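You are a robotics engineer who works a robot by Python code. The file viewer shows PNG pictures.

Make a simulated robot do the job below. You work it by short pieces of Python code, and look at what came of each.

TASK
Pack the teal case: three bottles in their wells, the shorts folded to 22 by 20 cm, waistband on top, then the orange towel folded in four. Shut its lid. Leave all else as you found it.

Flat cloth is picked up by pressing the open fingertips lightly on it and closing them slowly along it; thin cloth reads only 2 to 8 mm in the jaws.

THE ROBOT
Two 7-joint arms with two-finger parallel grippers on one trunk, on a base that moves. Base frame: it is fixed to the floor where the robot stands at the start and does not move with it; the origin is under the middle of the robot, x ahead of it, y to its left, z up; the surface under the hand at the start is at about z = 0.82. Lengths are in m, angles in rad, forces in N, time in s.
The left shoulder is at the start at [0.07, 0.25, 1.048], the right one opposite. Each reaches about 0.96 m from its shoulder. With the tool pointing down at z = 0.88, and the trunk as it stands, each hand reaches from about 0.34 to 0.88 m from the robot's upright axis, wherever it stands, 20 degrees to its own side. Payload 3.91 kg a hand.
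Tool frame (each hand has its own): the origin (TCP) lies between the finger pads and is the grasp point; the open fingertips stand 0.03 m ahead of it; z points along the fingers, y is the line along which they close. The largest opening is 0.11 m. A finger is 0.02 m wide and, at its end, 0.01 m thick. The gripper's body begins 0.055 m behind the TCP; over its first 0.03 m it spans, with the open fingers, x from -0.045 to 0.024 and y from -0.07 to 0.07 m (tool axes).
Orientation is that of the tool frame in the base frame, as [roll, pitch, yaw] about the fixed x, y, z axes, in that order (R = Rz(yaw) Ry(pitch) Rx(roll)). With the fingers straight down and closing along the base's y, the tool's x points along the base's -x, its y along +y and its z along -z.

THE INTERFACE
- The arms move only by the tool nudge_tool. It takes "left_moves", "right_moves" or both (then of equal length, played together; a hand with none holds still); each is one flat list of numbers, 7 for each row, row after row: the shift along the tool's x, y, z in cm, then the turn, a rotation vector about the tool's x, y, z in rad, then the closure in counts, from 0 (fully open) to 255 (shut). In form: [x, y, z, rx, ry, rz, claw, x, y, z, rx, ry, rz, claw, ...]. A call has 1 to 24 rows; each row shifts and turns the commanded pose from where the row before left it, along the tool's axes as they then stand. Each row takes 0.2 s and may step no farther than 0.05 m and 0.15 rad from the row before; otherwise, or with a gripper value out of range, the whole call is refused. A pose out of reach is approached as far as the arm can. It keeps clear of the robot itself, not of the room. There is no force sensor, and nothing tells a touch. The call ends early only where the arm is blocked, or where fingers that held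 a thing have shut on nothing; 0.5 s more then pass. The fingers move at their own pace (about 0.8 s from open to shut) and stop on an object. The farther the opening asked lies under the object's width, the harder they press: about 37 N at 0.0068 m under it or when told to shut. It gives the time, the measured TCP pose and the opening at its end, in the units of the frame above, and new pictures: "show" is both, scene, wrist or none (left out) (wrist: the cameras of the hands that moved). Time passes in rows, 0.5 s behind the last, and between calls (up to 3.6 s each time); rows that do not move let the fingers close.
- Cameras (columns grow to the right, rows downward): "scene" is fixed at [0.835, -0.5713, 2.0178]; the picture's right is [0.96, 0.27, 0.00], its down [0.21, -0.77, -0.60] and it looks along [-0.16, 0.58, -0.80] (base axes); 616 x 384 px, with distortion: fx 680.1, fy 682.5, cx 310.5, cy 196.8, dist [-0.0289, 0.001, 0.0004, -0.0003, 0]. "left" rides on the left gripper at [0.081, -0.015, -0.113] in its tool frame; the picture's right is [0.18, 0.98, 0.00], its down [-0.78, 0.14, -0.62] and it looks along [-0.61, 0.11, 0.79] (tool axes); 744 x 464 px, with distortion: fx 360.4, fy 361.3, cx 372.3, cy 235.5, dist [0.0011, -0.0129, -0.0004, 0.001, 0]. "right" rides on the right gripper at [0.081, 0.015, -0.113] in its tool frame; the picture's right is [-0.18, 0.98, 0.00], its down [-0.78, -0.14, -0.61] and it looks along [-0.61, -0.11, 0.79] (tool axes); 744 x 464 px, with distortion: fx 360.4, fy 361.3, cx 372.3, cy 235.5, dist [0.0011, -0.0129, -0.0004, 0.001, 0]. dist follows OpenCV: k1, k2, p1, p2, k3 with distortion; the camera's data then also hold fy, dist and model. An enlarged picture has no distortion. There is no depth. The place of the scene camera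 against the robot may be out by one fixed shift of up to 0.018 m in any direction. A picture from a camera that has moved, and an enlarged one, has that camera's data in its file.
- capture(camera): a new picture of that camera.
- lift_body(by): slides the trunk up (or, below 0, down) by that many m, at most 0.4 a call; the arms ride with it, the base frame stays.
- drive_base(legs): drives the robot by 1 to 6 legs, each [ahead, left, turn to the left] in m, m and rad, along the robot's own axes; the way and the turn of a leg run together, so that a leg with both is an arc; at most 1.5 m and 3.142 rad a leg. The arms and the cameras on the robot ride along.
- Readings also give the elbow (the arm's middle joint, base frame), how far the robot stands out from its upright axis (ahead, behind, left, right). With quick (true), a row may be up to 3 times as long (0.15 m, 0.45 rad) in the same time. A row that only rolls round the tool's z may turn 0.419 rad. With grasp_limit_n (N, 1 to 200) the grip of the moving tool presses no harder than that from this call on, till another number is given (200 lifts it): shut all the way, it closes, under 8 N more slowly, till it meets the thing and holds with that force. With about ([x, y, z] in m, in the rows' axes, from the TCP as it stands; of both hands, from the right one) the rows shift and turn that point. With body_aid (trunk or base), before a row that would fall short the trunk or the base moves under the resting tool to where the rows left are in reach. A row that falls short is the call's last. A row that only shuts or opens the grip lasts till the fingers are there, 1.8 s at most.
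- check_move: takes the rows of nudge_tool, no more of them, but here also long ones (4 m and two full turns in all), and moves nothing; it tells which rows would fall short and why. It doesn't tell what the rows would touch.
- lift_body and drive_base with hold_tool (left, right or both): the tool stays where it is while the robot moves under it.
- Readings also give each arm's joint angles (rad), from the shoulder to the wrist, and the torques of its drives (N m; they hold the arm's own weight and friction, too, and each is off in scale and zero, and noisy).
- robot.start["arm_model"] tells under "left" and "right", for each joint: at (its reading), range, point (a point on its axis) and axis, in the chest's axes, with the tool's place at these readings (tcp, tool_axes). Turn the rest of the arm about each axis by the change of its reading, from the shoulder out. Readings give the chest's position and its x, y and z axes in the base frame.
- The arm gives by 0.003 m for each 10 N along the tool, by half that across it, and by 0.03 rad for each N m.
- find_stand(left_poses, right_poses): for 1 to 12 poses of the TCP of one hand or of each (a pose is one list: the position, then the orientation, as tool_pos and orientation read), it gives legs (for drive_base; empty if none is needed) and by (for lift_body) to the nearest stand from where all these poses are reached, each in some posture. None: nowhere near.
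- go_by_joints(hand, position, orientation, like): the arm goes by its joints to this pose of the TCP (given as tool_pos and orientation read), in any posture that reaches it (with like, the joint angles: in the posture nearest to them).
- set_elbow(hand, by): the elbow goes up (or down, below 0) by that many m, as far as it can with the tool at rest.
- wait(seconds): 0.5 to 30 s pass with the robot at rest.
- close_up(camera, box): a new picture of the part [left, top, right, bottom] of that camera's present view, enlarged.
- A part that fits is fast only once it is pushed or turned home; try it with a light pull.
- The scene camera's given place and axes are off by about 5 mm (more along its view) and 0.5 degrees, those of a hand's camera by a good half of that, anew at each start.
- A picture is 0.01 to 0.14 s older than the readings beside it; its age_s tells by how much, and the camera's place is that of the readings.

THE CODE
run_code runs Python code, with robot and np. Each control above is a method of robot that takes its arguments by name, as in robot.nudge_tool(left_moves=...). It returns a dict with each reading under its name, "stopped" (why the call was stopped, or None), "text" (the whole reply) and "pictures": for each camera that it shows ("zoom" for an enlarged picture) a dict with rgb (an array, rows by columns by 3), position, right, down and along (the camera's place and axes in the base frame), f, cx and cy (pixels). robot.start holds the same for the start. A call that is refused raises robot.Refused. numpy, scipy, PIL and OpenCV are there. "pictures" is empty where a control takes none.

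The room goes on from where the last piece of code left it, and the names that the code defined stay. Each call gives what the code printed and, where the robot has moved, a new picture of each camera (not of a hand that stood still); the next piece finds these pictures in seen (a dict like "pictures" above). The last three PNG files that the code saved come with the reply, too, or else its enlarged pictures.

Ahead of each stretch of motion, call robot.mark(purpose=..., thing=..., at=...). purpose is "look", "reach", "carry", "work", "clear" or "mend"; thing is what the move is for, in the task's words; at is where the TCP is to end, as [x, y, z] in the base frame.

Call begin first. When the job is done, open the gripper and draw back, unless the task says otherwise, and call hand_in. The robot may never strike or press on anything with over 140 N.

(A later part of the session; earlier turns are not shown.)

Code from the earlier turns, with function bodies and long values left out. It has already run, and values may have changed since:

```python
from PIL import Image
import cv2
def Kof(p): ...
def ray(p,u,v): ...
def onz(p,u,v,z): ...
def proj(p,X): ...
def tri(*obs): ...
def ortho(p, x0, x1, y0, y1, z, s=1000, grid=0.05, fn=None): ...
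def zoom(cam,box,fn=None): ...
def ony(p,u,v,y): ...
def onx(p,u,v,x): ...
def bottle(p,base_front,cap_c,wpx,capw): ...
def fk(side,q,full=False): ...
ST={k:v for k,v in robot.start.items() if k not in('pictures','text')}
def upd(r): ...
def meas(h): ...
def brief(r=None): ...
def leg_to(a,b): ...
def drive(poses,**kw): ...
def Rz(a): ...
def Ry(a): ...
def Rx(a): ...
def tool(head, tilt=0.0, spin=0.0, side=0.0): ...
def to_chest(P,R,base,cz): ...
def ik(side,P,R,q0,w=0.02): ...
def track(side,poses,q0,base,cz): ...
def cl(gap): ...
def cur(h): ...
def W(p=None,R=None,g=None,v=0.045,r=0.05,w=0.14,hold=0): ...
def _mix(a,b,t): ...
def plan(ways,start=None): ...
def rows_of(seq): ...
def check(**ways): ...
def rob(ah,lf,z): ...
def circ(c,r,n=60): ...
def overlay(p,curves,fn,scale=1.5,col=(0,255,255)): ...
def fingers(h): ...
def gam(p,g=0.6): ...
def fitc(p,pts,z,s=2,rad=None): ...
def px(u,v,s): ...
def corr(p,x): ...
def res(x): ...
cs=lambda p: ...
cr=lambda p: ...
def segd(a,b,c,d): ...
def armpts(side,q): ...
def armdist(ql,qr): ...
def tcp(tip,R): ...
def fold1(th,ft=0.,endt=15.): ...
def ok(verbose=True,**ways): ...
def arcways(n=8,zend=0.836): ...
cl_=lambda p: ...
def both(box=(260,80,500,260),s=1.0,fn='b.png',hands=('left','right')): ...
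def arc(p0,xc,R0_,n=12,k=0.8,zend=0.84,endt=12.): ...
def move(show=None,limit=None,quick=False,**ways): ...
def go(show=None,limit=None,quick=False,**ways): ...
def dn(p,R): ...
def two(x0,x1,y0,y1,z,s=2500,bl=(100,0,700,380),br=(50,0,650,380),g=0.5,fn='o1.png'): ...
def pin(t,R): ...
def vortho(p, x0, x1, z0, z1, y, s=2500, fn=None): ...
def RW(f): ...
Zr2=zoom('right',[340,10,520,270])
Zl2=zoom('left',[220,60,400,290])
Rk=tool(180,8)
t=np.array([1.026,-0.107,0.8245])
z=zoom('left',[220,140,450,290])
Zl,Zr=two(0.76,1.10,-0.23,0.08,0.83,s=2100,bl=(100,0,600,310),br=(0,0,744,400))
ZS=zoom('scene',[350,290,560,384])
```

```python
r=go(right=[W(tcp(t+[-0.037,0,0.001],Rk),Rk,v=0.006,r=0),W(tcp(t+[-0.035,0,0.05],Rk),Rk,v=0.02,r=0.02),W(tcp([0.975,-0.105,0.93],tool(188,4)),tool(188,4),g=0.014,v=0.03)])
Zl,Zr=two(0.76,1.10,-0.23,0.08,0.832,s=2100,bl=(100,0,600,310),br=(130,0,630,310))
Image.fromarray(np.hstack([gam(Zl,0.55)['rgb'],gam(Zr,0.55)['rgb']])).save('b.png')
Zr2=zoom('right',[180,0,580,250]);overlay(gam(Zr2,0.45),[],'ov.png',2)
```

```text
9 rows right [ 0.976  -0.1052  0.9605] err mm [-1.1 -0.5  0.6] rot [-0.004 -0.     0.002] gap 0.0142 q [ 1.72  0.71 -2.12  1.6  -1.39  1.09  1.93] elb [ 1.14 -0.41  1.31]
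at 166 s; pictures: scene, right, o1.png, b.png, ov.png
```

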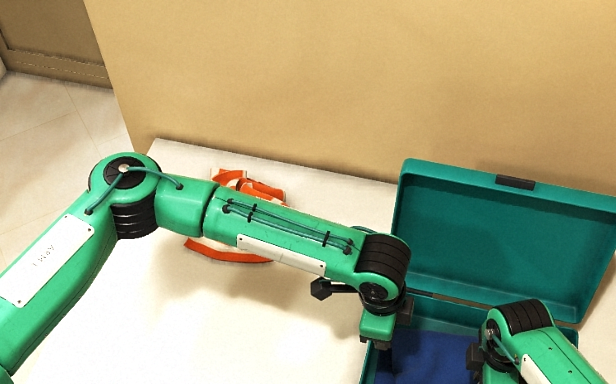

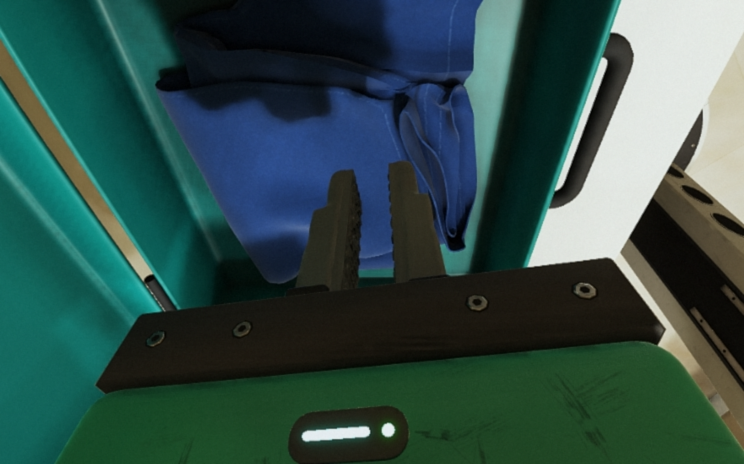

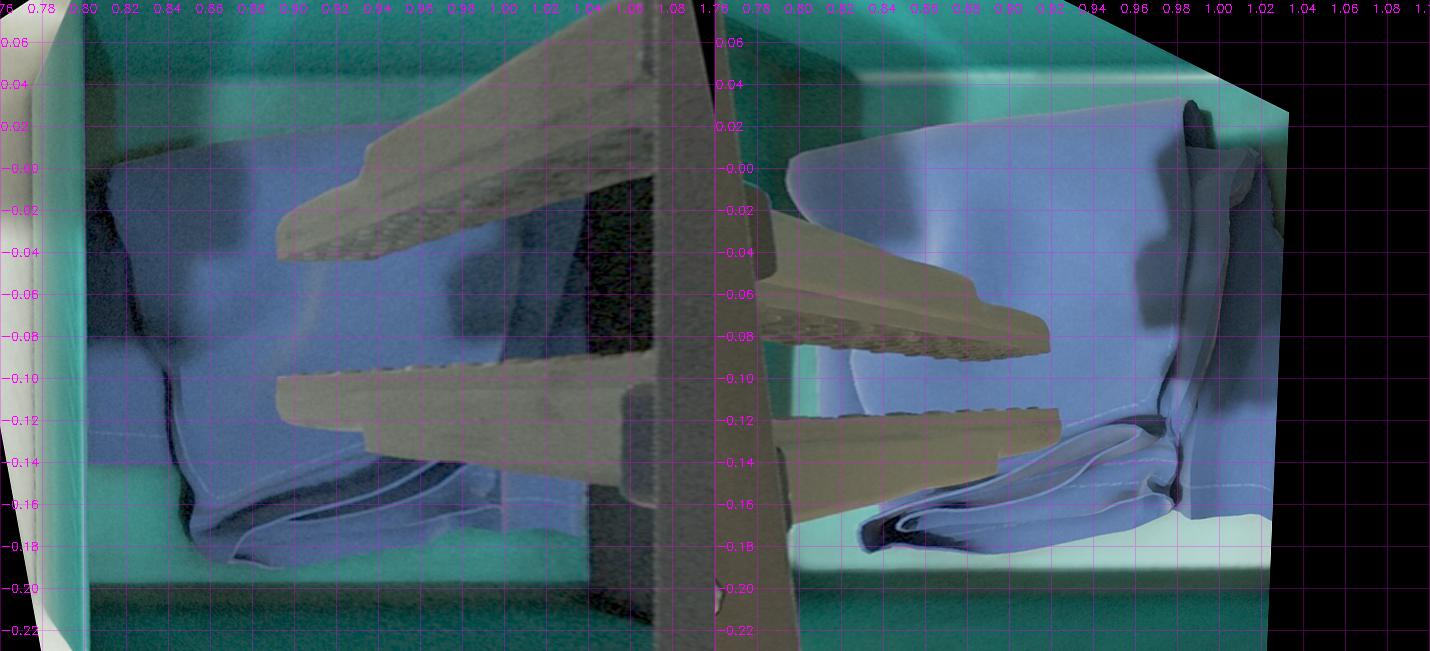

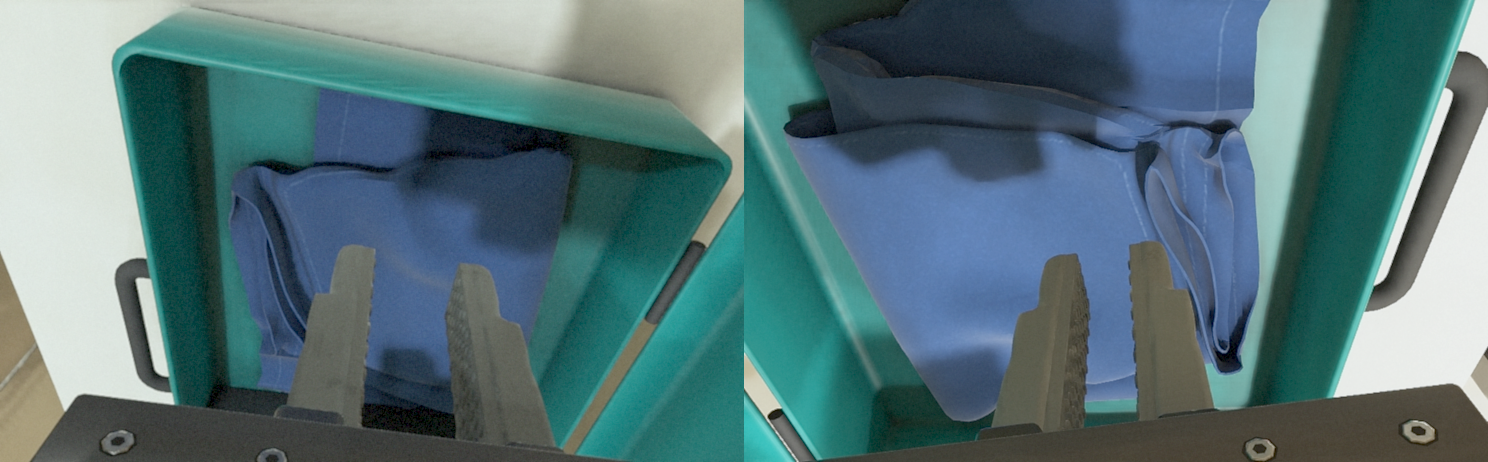

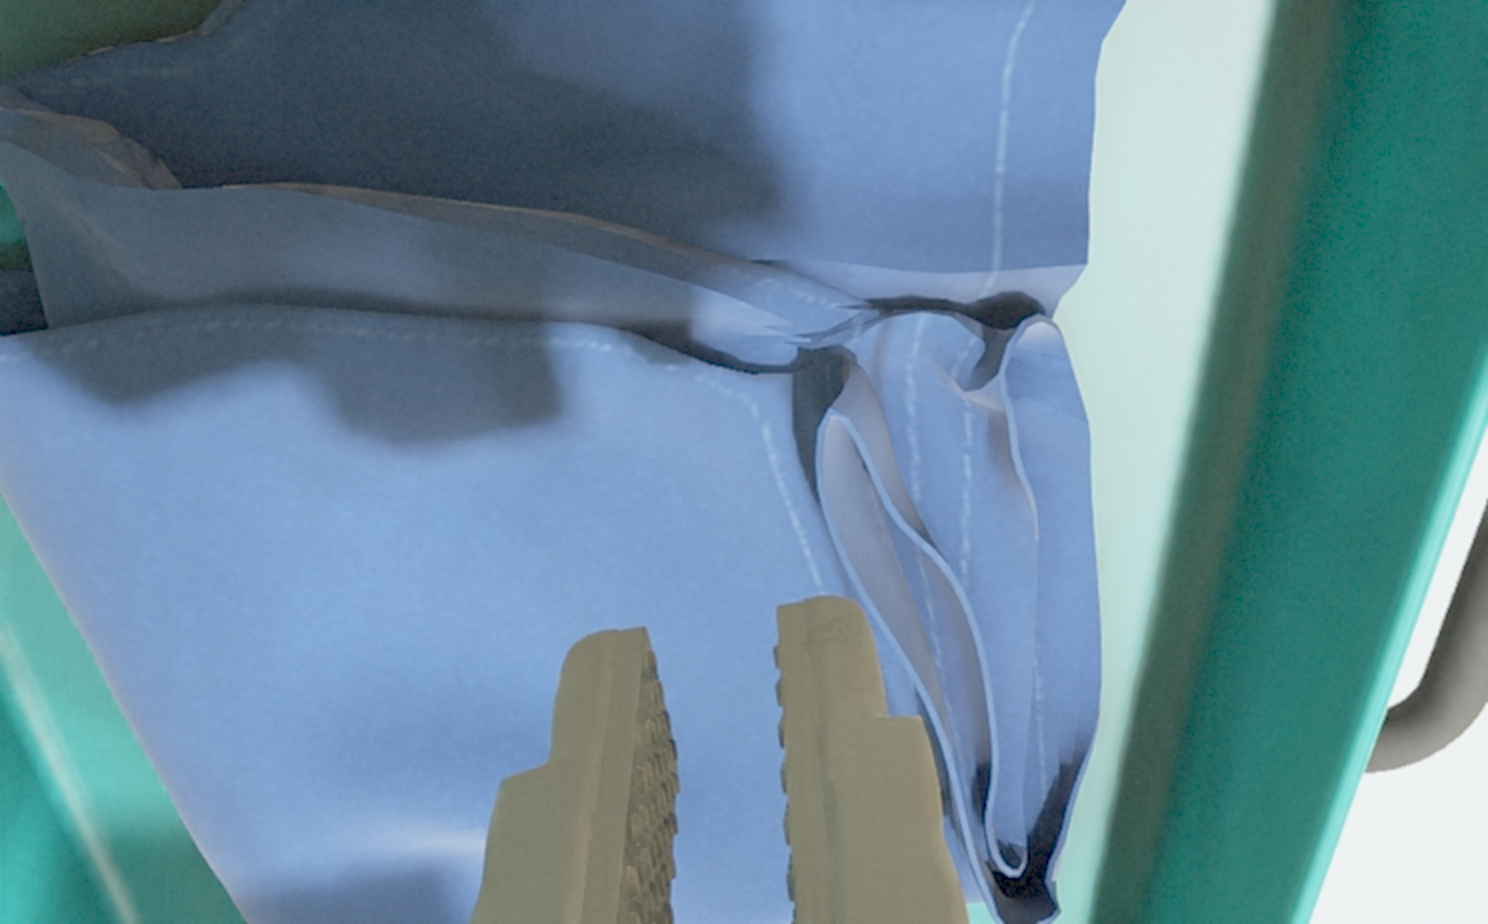

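```python
robot.mark(purpose='mend',thing='shorts',at=[0.92,-0.15,0.86])
Ri=tool(292);n=np.array([np.cos(np.radians(292)),np.sin(np.radians(292)),0]);c=np.array([0.915,-0.138,0])
wl=[W([0.70,-0.07,1.03],tool(0,0),g=0.04,w=0.14,r=0.05),W([0.50,-0.02,1.0],tool(0,0),g=0.05)]
wr=[W(tcp([0.96,-0.10,0.93],tool(225)),tool(225),g=0.04),W(tcp(c-0.022*n+[0,0,0.895],Ri),Ri,g=0.076)]
r=go(left=wl,right=wr)
Zr2=zoom('right',[150,0,600,280]);overlay(gam(Zr2,0.45),[],'ov.png',2)
_=ortho(gam(cr(Zr2),0.45),0.78,1.06,-0.22,0.0,0.838,s=4000,grid=0.02,fn='o1.png')
```

```text
14 rows left [ 0.4993 -0.02    0.9993] err mm [-0.7  0.  -0.7] rot [ 0.006 -0.003 -0.002] gap 0.0492 q [ 1.5   0.82 -1.71  1.85  1.46 -1.4  -0.23] elb [ 0.15 -0.13  1.26]
14 rows right [ 0.9064 -0.1182  0.9255] err mm [-0.4 -0.6  0.5] rot [-0.003 -0.003  0.003] gap 0.0742 q [ 1.65  0.61 -2.11  1.69 -1.57  1.07  0.38] elb [ 1.11 -0.37  1.3 ]
at 170 s; pictures: scene, right, left, ov.png, o1.png
```

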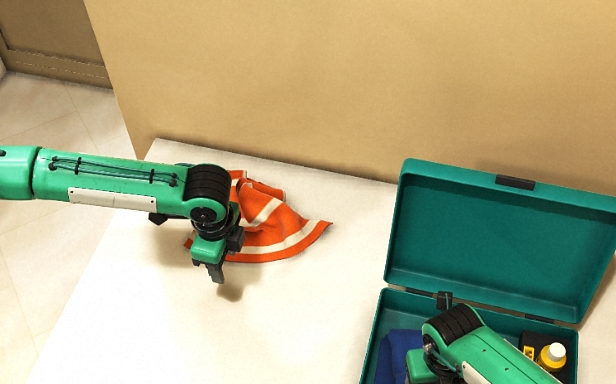

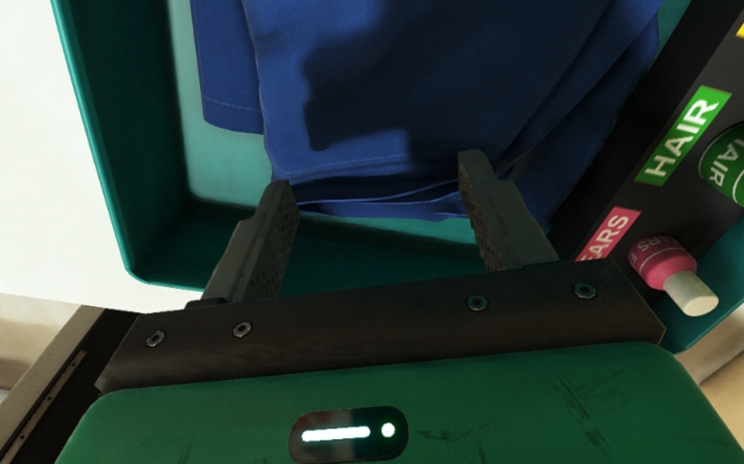

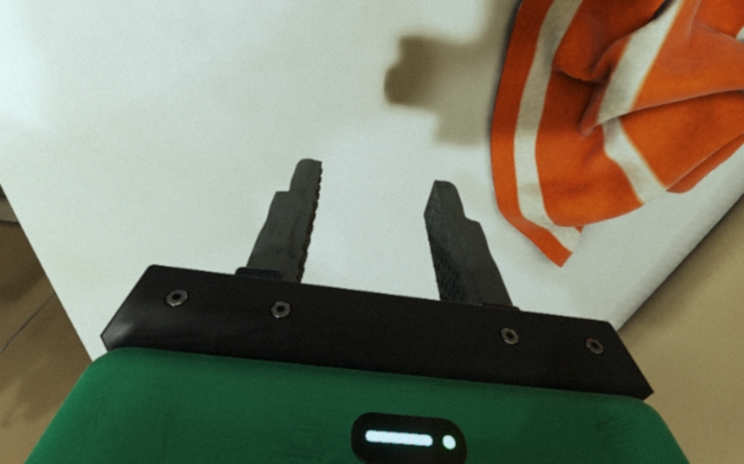

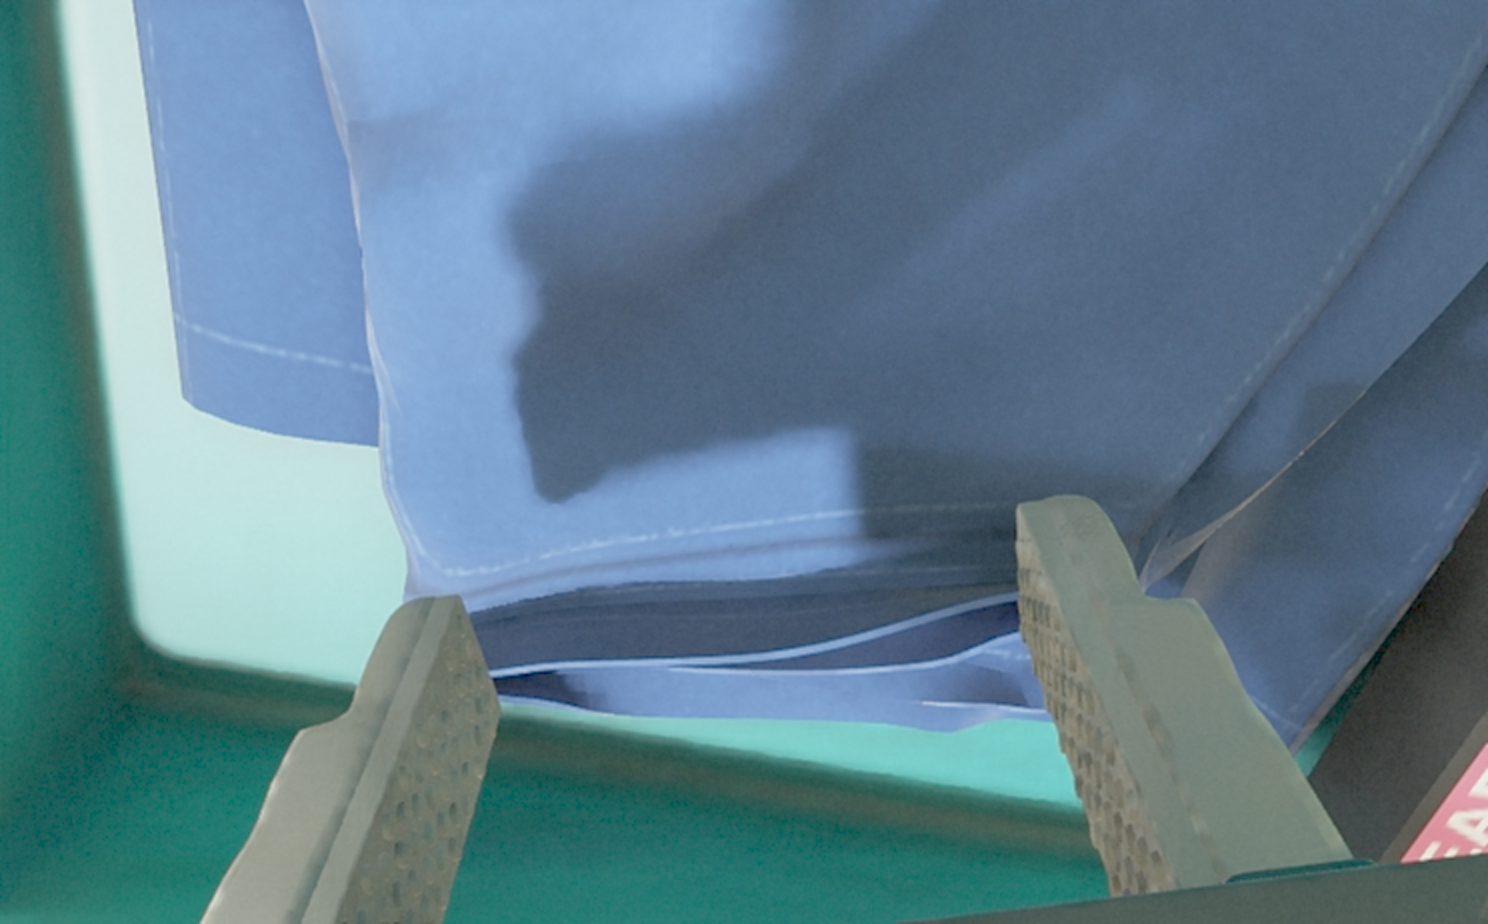

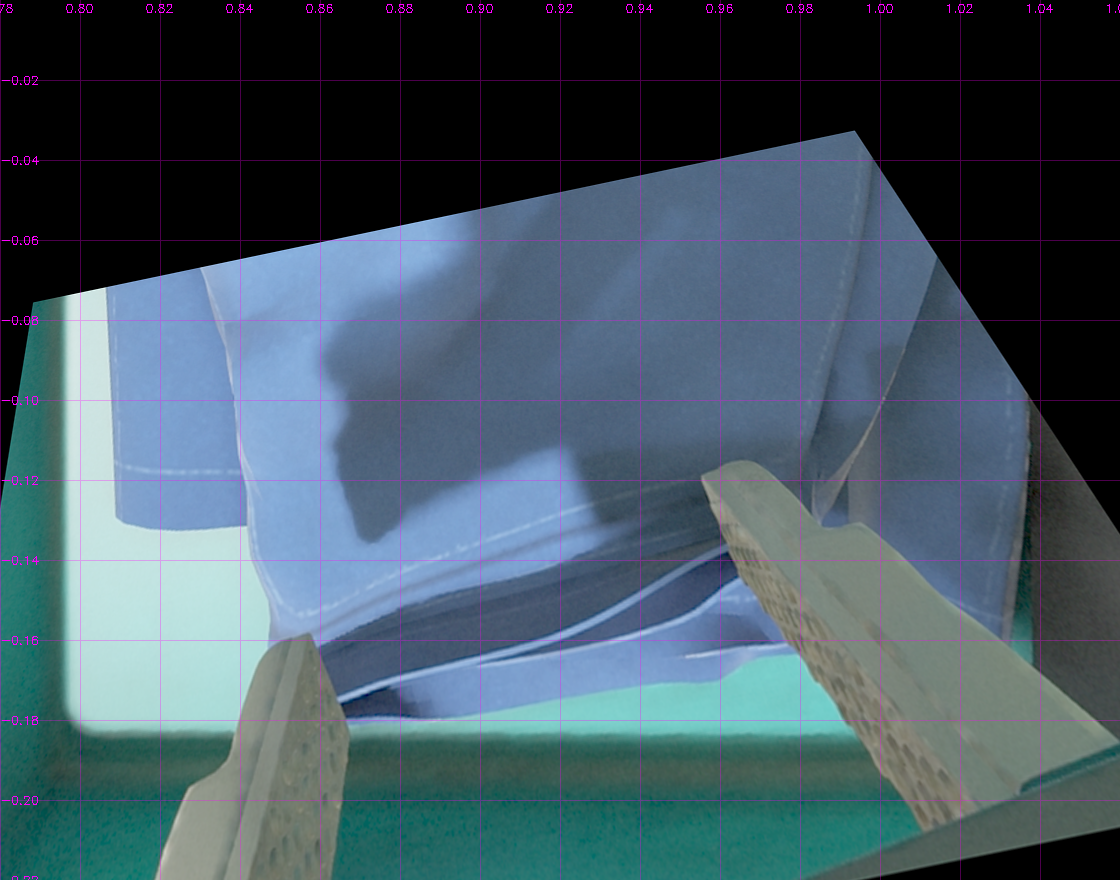

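```python
c=np.array([0.917,-0.140,0])
P_=lambda a,z:tcp(c+a*n+[0,0,z],Ri)
r=go(right=[W(P_(-0.018,0.858),Ri,v=0.018,r=0.008),W(P_(-0.003,0.85),Ri,v=0.008,r=0.006),W(P_(0.007,0.838),Ri,v=0.008,r=0.004),W(P_(0.008,0.827),Ri,v=0.005,r=0),W(hold=2)])
print(ST['right_tool_pos'])
Rs_=tool(272)
r=go(right=[W(P_(0.008,0.86),Ri,v=0.02,r=0.015),W(tcp([0.915,-0.07,0.885],Rs_),Rs_,g=0.085,v=0.03)])
Zr2=zoom('right',[150,0,600,280]);overlay(gam(Zr2,0.45),[],'ov.png',2)
_=ortho(gam(cr(Zr2),0.45),0.78,1.06,-0.22,0.06,0.836,s=3500,grid=0.02,fn='o1.png')
```

```text
12 rows right [ 0.919  -0.1468  0.8619] err mm [-1.   0.6  4.9] rot [ 0.007 -0.006  0.005] gap 0.074 q [ 1.56  0.64 -2.17  1.69 -1.68  0.96  0.41] elb [ 1.12 -0.38  1.26]
[0.919, -0.1468, 0.8619]
6 rows right [ 0.9139 -0.0707  0.9161] err mm [-1.1 -0.7  1.1] rot [-0.001 -0.001  0.   ] gap 0.0838 q [ 1.61  0.53 -2.09  1.5  -1.5   1.08  0.61] elb [ 1.09 -0.35  1.28]
at 174 s; pictures: scene, right, ov.png, o1.png
```

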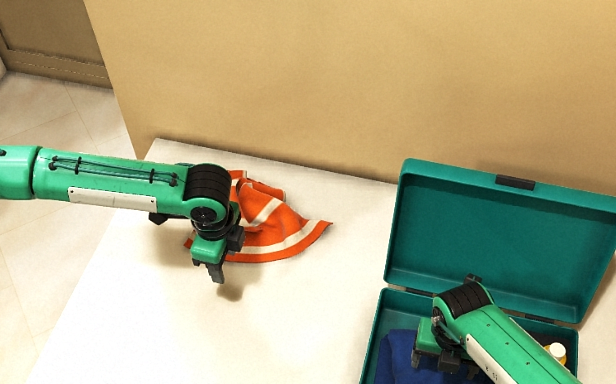

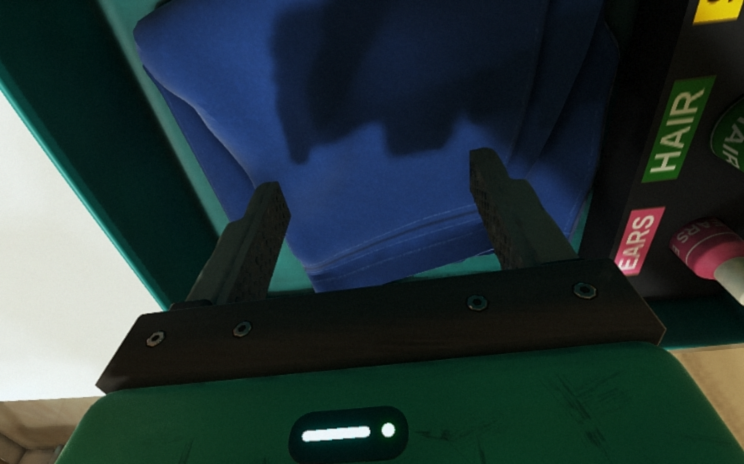

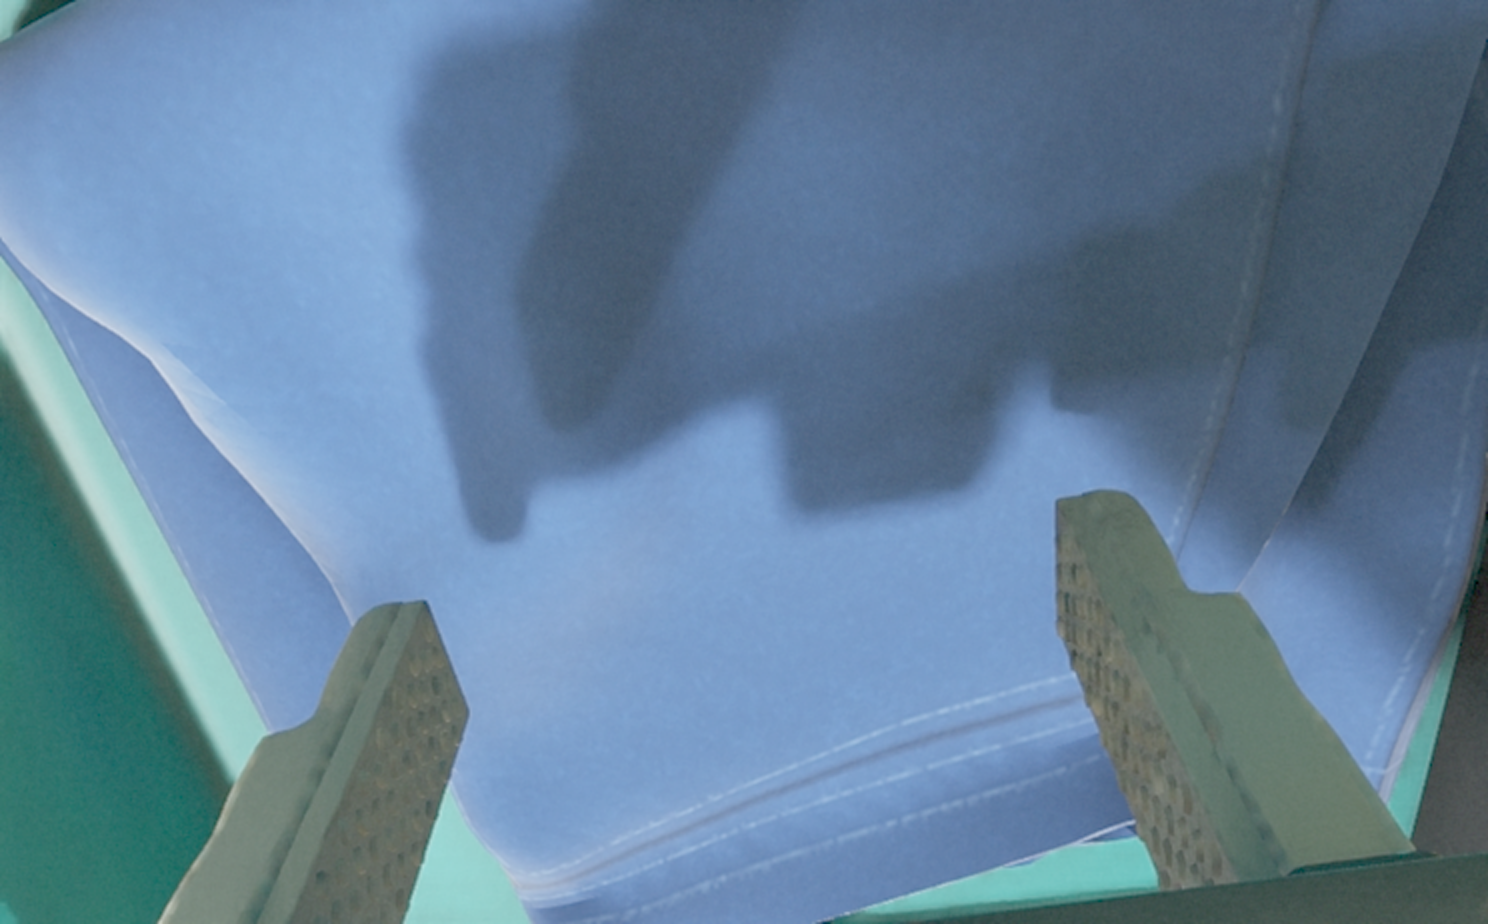

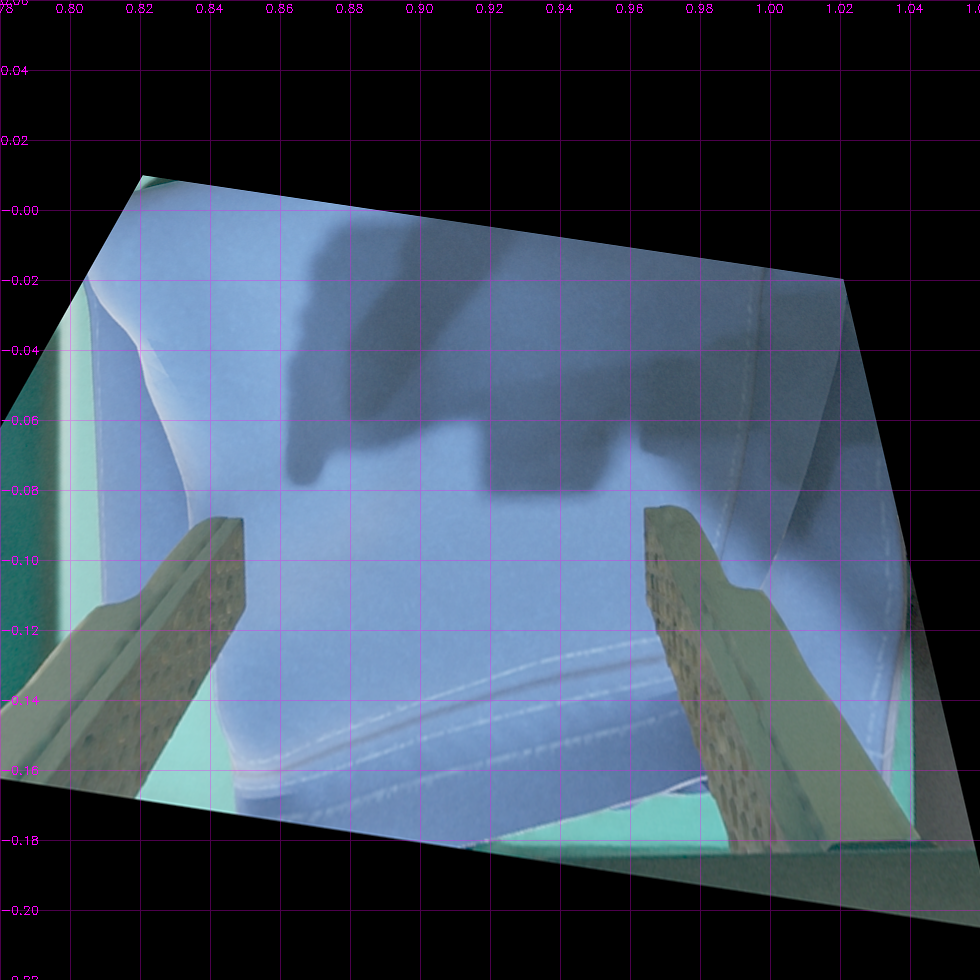

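```python
robot.mark(purpose='work',thing='shorts',at=[0.94,-0.065,0.86])
t=np.array([0.917,-0.068,0.8288]);Rs2=tool(268)
r=go(right=[W(tcp(t+[0,0,0.015],Rs_),Rs_,v=0.018,r=0.005),W(tcp(t,Rs_),Rs_,v=0.006,r=0),W(tcp(t+[0.023,0.002,0],Rs2),Rs2,v=0.006,r=0)])
Rv=tool(225)
r=go(right=[W(tcp(t+[0.023,0.002,0.05],Rs2),Rs2,v=0.02,r=0.02),W(tcp([0.96,-0.05,1.0],Rv),Rv,g=0.09,v=0.04,w=0.14)])
Zr2=zoom('right',[100,0,640,335]);overlay(gam(Zr2,0.45),[],'ov.png',2)
_=ortho(gam(cr(Zr2),0.45),0.78,1.08,-0.22,0.06,0.834,s=3500,grid=0.02,fn='o1.png')
ZS=zoom('scene',[350,290,560,384]);overlay(gam(ZS,0.5),[],'ov3.png',2)
```

```text
11 rows right [ 0.9365 -0.0657  0.8622] err mm [-3.5  0.3  3.4] rot [ 0.003 -0.001  0.   ] gap 0.0836 q [ 1.51  0.52 -2.09  1.39 -1.52  1.01  0.61] elb [ 1.09 -0.35  1.25]
9 rows right [ 0.9595 -0.0506  1.0306] err mm [-0.5 -0.6  0.6] rot [-0.    -0.    -0.003] gap 0.0898 q [ 1.78  0.6  -2.05  1.48 -1.36  1.24  1.29] elb [ 1.11 -0.37  1.34]
at 179 s; pictures: scene, right, ov.png, o1.png, ov3.png
```

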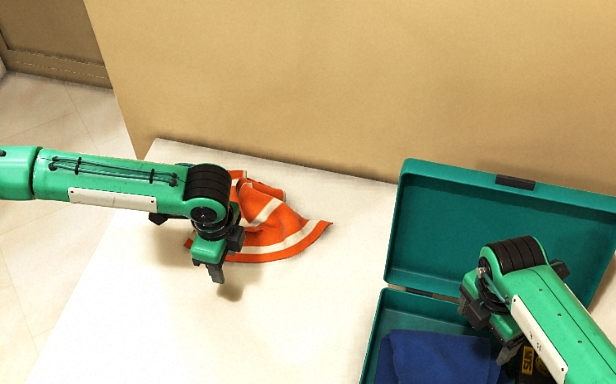

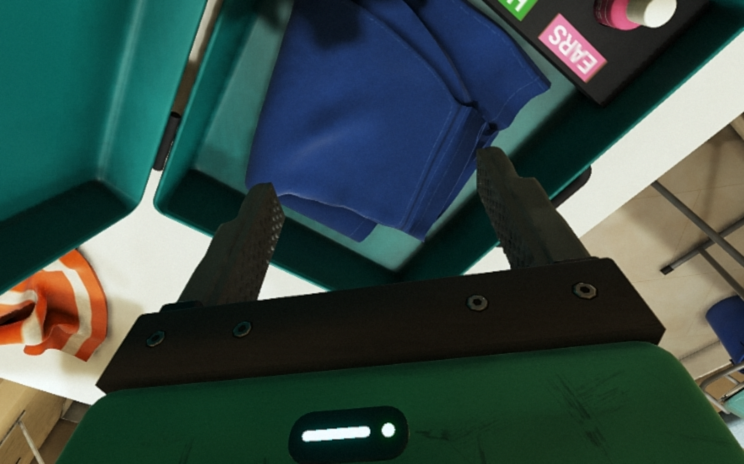

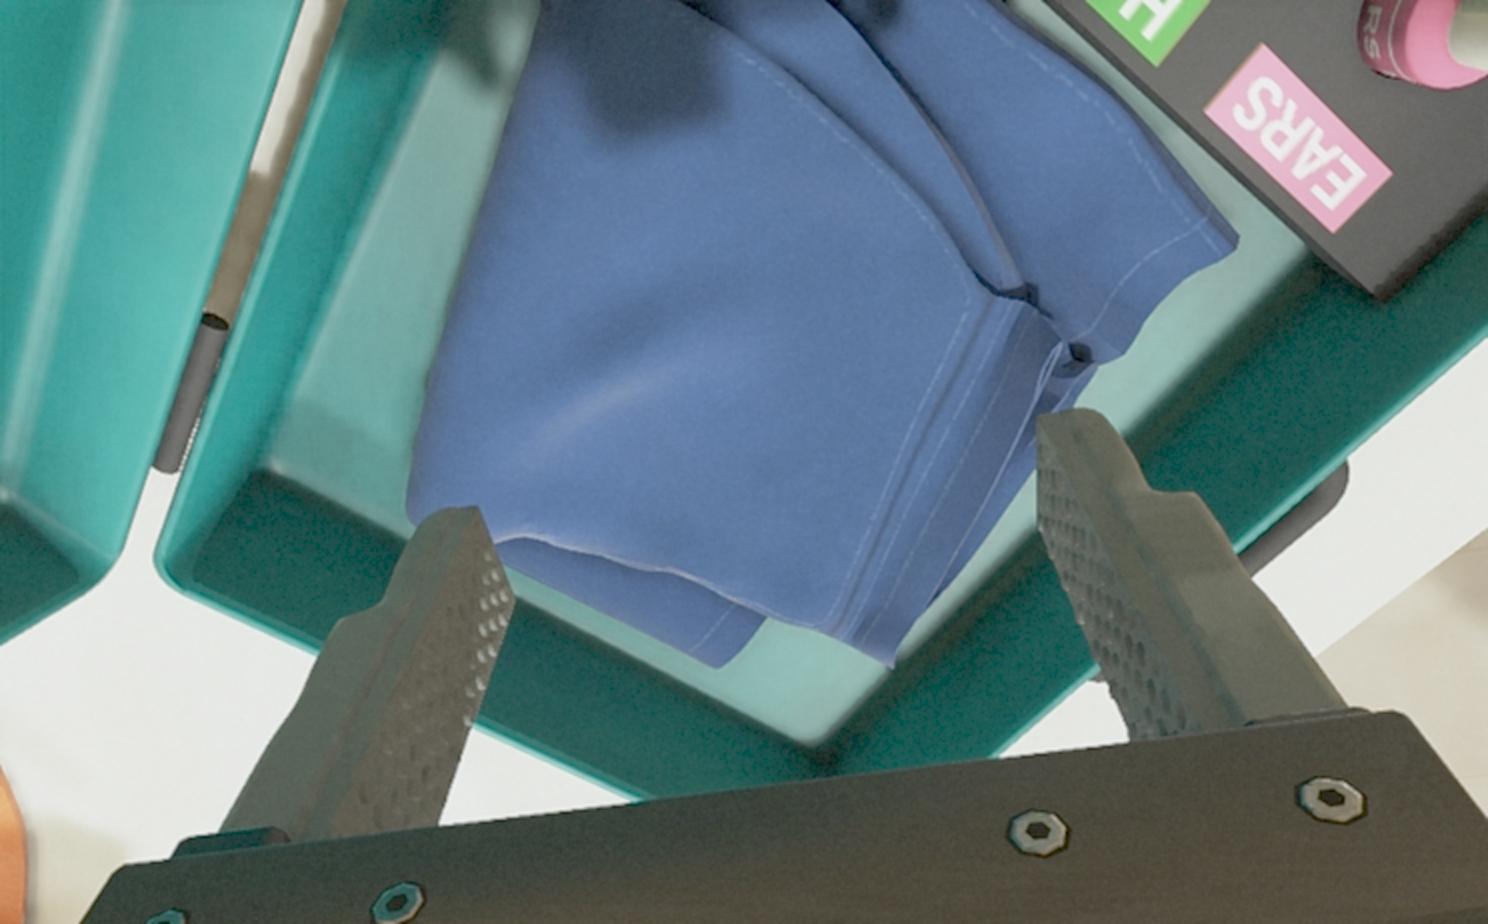

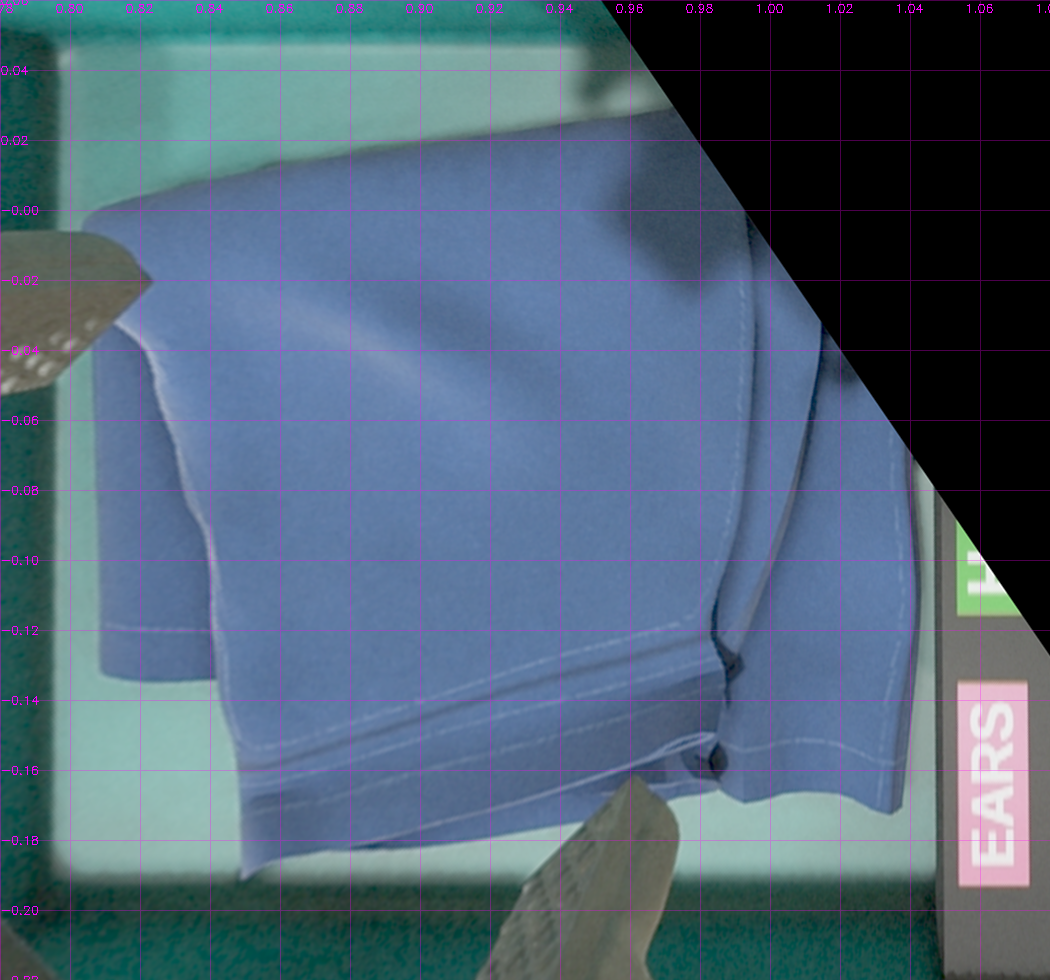

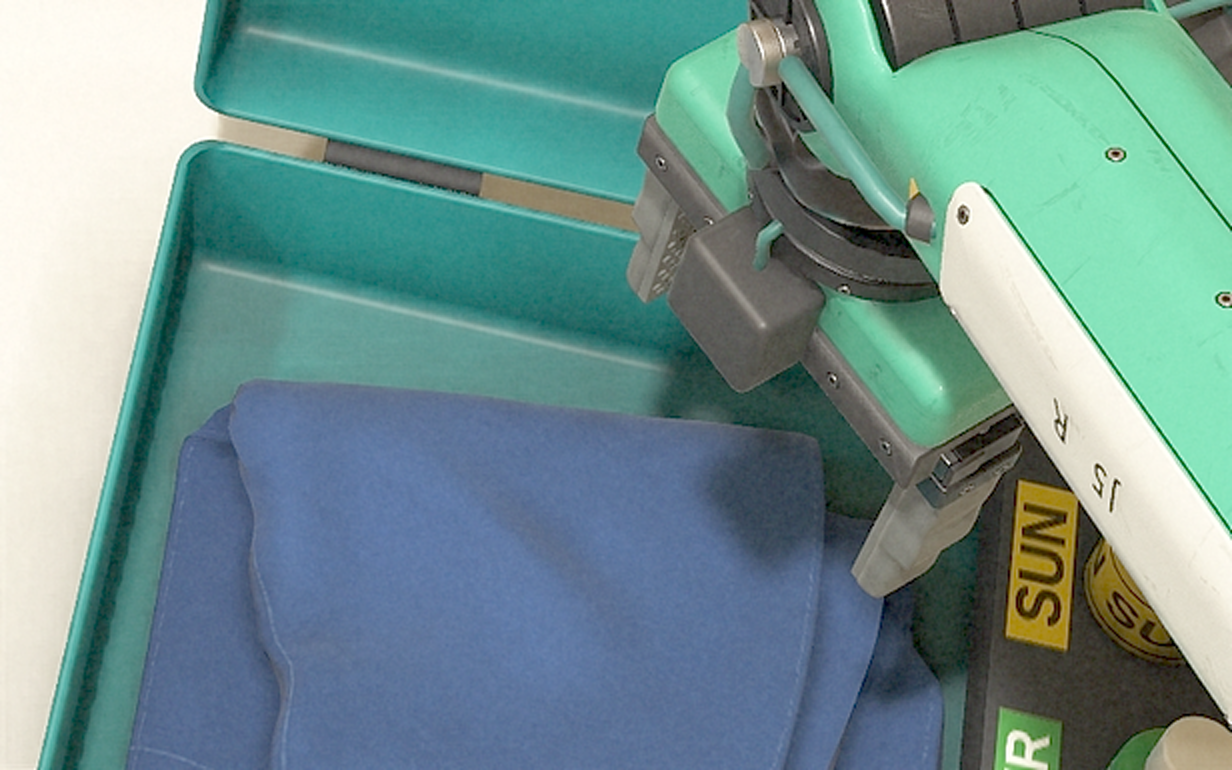

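```python
p_,R_=meas('right');pic=cr(seen['right'])
def ontool(u,v,x=0.0105):
    o,d=ray(pic,u,v);o=R_.T@(o-p_);d=R_.T@d;return np.round(o+d*(x-o[0])/d[0],4)
print('gap/2',ST['right_finger_gap']/2)
for uv in((477,148),(500,150),(518,176),(535,178),(560,212),(585,250)): print(uv,ontool(*uv))
pts=np.array([(0.808,-0.02),(0.803,-0.035),(0.804,-0.136),(0.851,-0.185),(1.036,-0.172),(1.042,-0.10),(1.04,-0.06),(1.02,0.008),(0.995,0.03),(0.86,0.012),(0.815,-0.002)])
print(cv2.minAreaRect((pts*1000).astype(np.float32)))
print('fold corner',onz(cs(ZS),*px(818,440,2),0.845),onz(cs(ZS),*px(740,427,2),0.845),'back wall rim',onz(cs(ZS),*px(600,232,2),0.892))
```

```text
gap/2 0.0449
(477, 148) [0.0105 0.0412 0.0257]
(500, 150) [0.0105 0.049  0.0207]
(518, 176) [ 0.0105  0.0492 -0.0004]
(535, 178) [ 0.0105  0.0539 -0.0033]
(560, 212) [ 0.0105  0.054  -0.0238]
(585, 250) [ 0.0105  0.0534 -0.041 ]
((920.5712890625, -77.67064666748047), (240.74688720703125, 204.37710571289062), 4.019582271575928)
fold corner [0.98985165 0.02863795 0.845     ] [0.96551134 0.02688792 0.845     ] back wall rim [0.90951576 0.05802415 0.892     ]
at 179 s; pictures: none, as the robot has not moved
```

```python
robot.mark(purpose='mend',thing='shorts',at=[1.005,-0.02,0.875])
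Rq=Rx(np.radians(-3))@tool(182);print(Rq[:,2])
t=np.array([0.976,0.0005,0.8275])
r=go(right=[W(tcp(t+[0,-0.004,0.085],Rq),Rq,g=0.066,v=0.03,r=0.02),W(tcp(t+[0,0,0.02],Rq),Rq,v=0.018,r=0.006),W(tcp(t,Rq),Rq,v=0.007)])
z=zoom('right',[200,60,540,272]);overlay(gam(z,0.45),[],'ov.png',1.6)
```

```text
[ 0.         -0.05233596 -0.99862953]
13 rows right [0.9749 0.0017 0.8599] err mm [-1.1 -0.4  2.4] rot [-0.001 -0.004  0.001] gap 0.0674 q [ 1.47  0.37 -2.1   0.98 -1.31  1.1   1.8 ] elb [ 1.04 -0.31  1.23]
at 182 s; pictures: scene, right, ov.png
```

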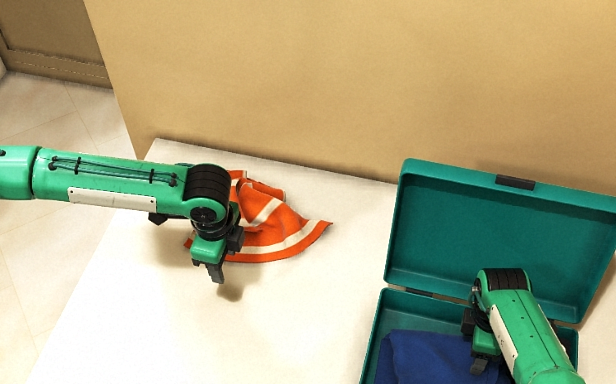

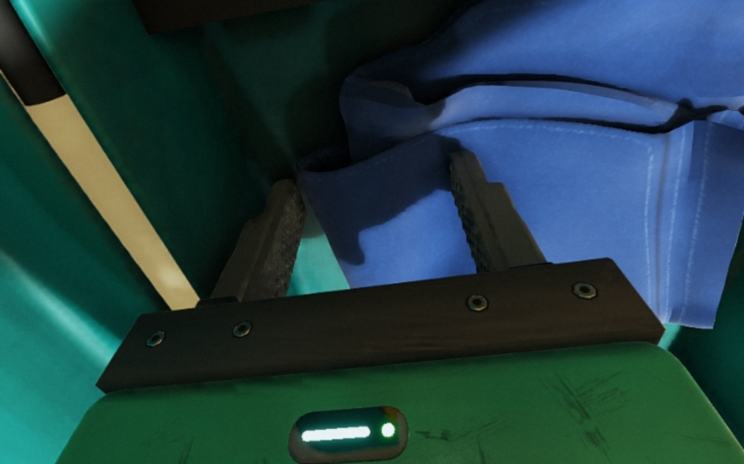

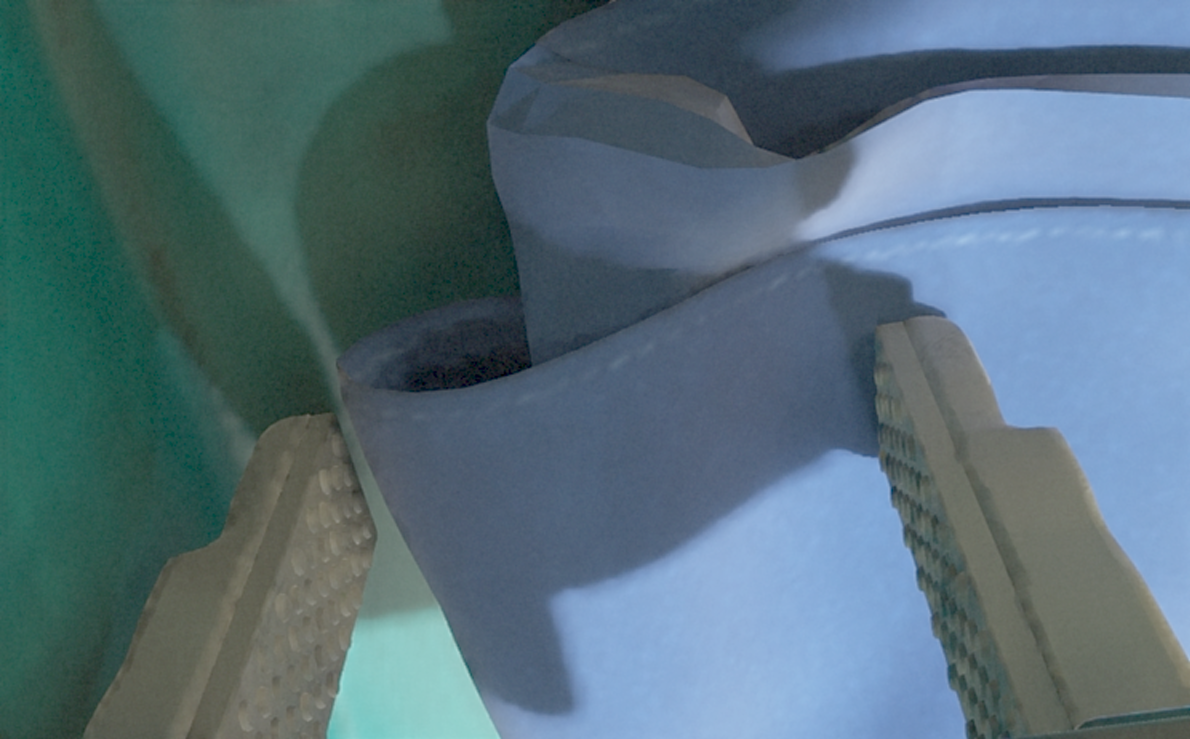

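```python
t2=t+[0,-0.026,0.001]
r=go(right=[W(tcp(t2,Rq),Rq,g=0,v=0.0028,r=0),W(hold=1)])
Rq2=tool(178)
r=go(right=[W(tcp(t2+[0.004,0,0.018],Rq),Rq,v=0.01,r=0.008),W(tcp(t2+[0.03,0,0.02],Rq2),Rq2,v=0.008)])
ZS=zoom('scene',[350,290,560,384]);overlay(gam(ZS,0.5),[],'ov3.png',2)
_=ortho(gam(cs(ZS),0.45),0.78,1.08,-0.12,0.06,0.83,s=3500,grid=0.02,fn='o1.png')
z=zoom('right',[100,0,744,400]);overlay(gam(z,0.45),[],'ov.png',1.6)
```

```text
12 rows right [ 0.9742 -0.022   0.8634] err mm [-1.8  1.9  4.9] rot [0.009 0.002 0.002] gap 0.0074 q [ 1.51  0.44 -2.14  1.13 -1.33  1.05  1.87] elb [ 1.06 -0.32  1.25]
6 rows right [ 1.0053 -0.0258  0.8793] err mm [-0.7 -0.3  0.8] rot [-0.002 -0.002  0.002] gap 0.007 q [ 1.55  0.5  -2.14  1.17 -1.34  1.03  1.92] elb [ 1.08 -0.34  1.26]
at 186 s; pictures: scene, right, ov3.png, o1.png, ov.png
```

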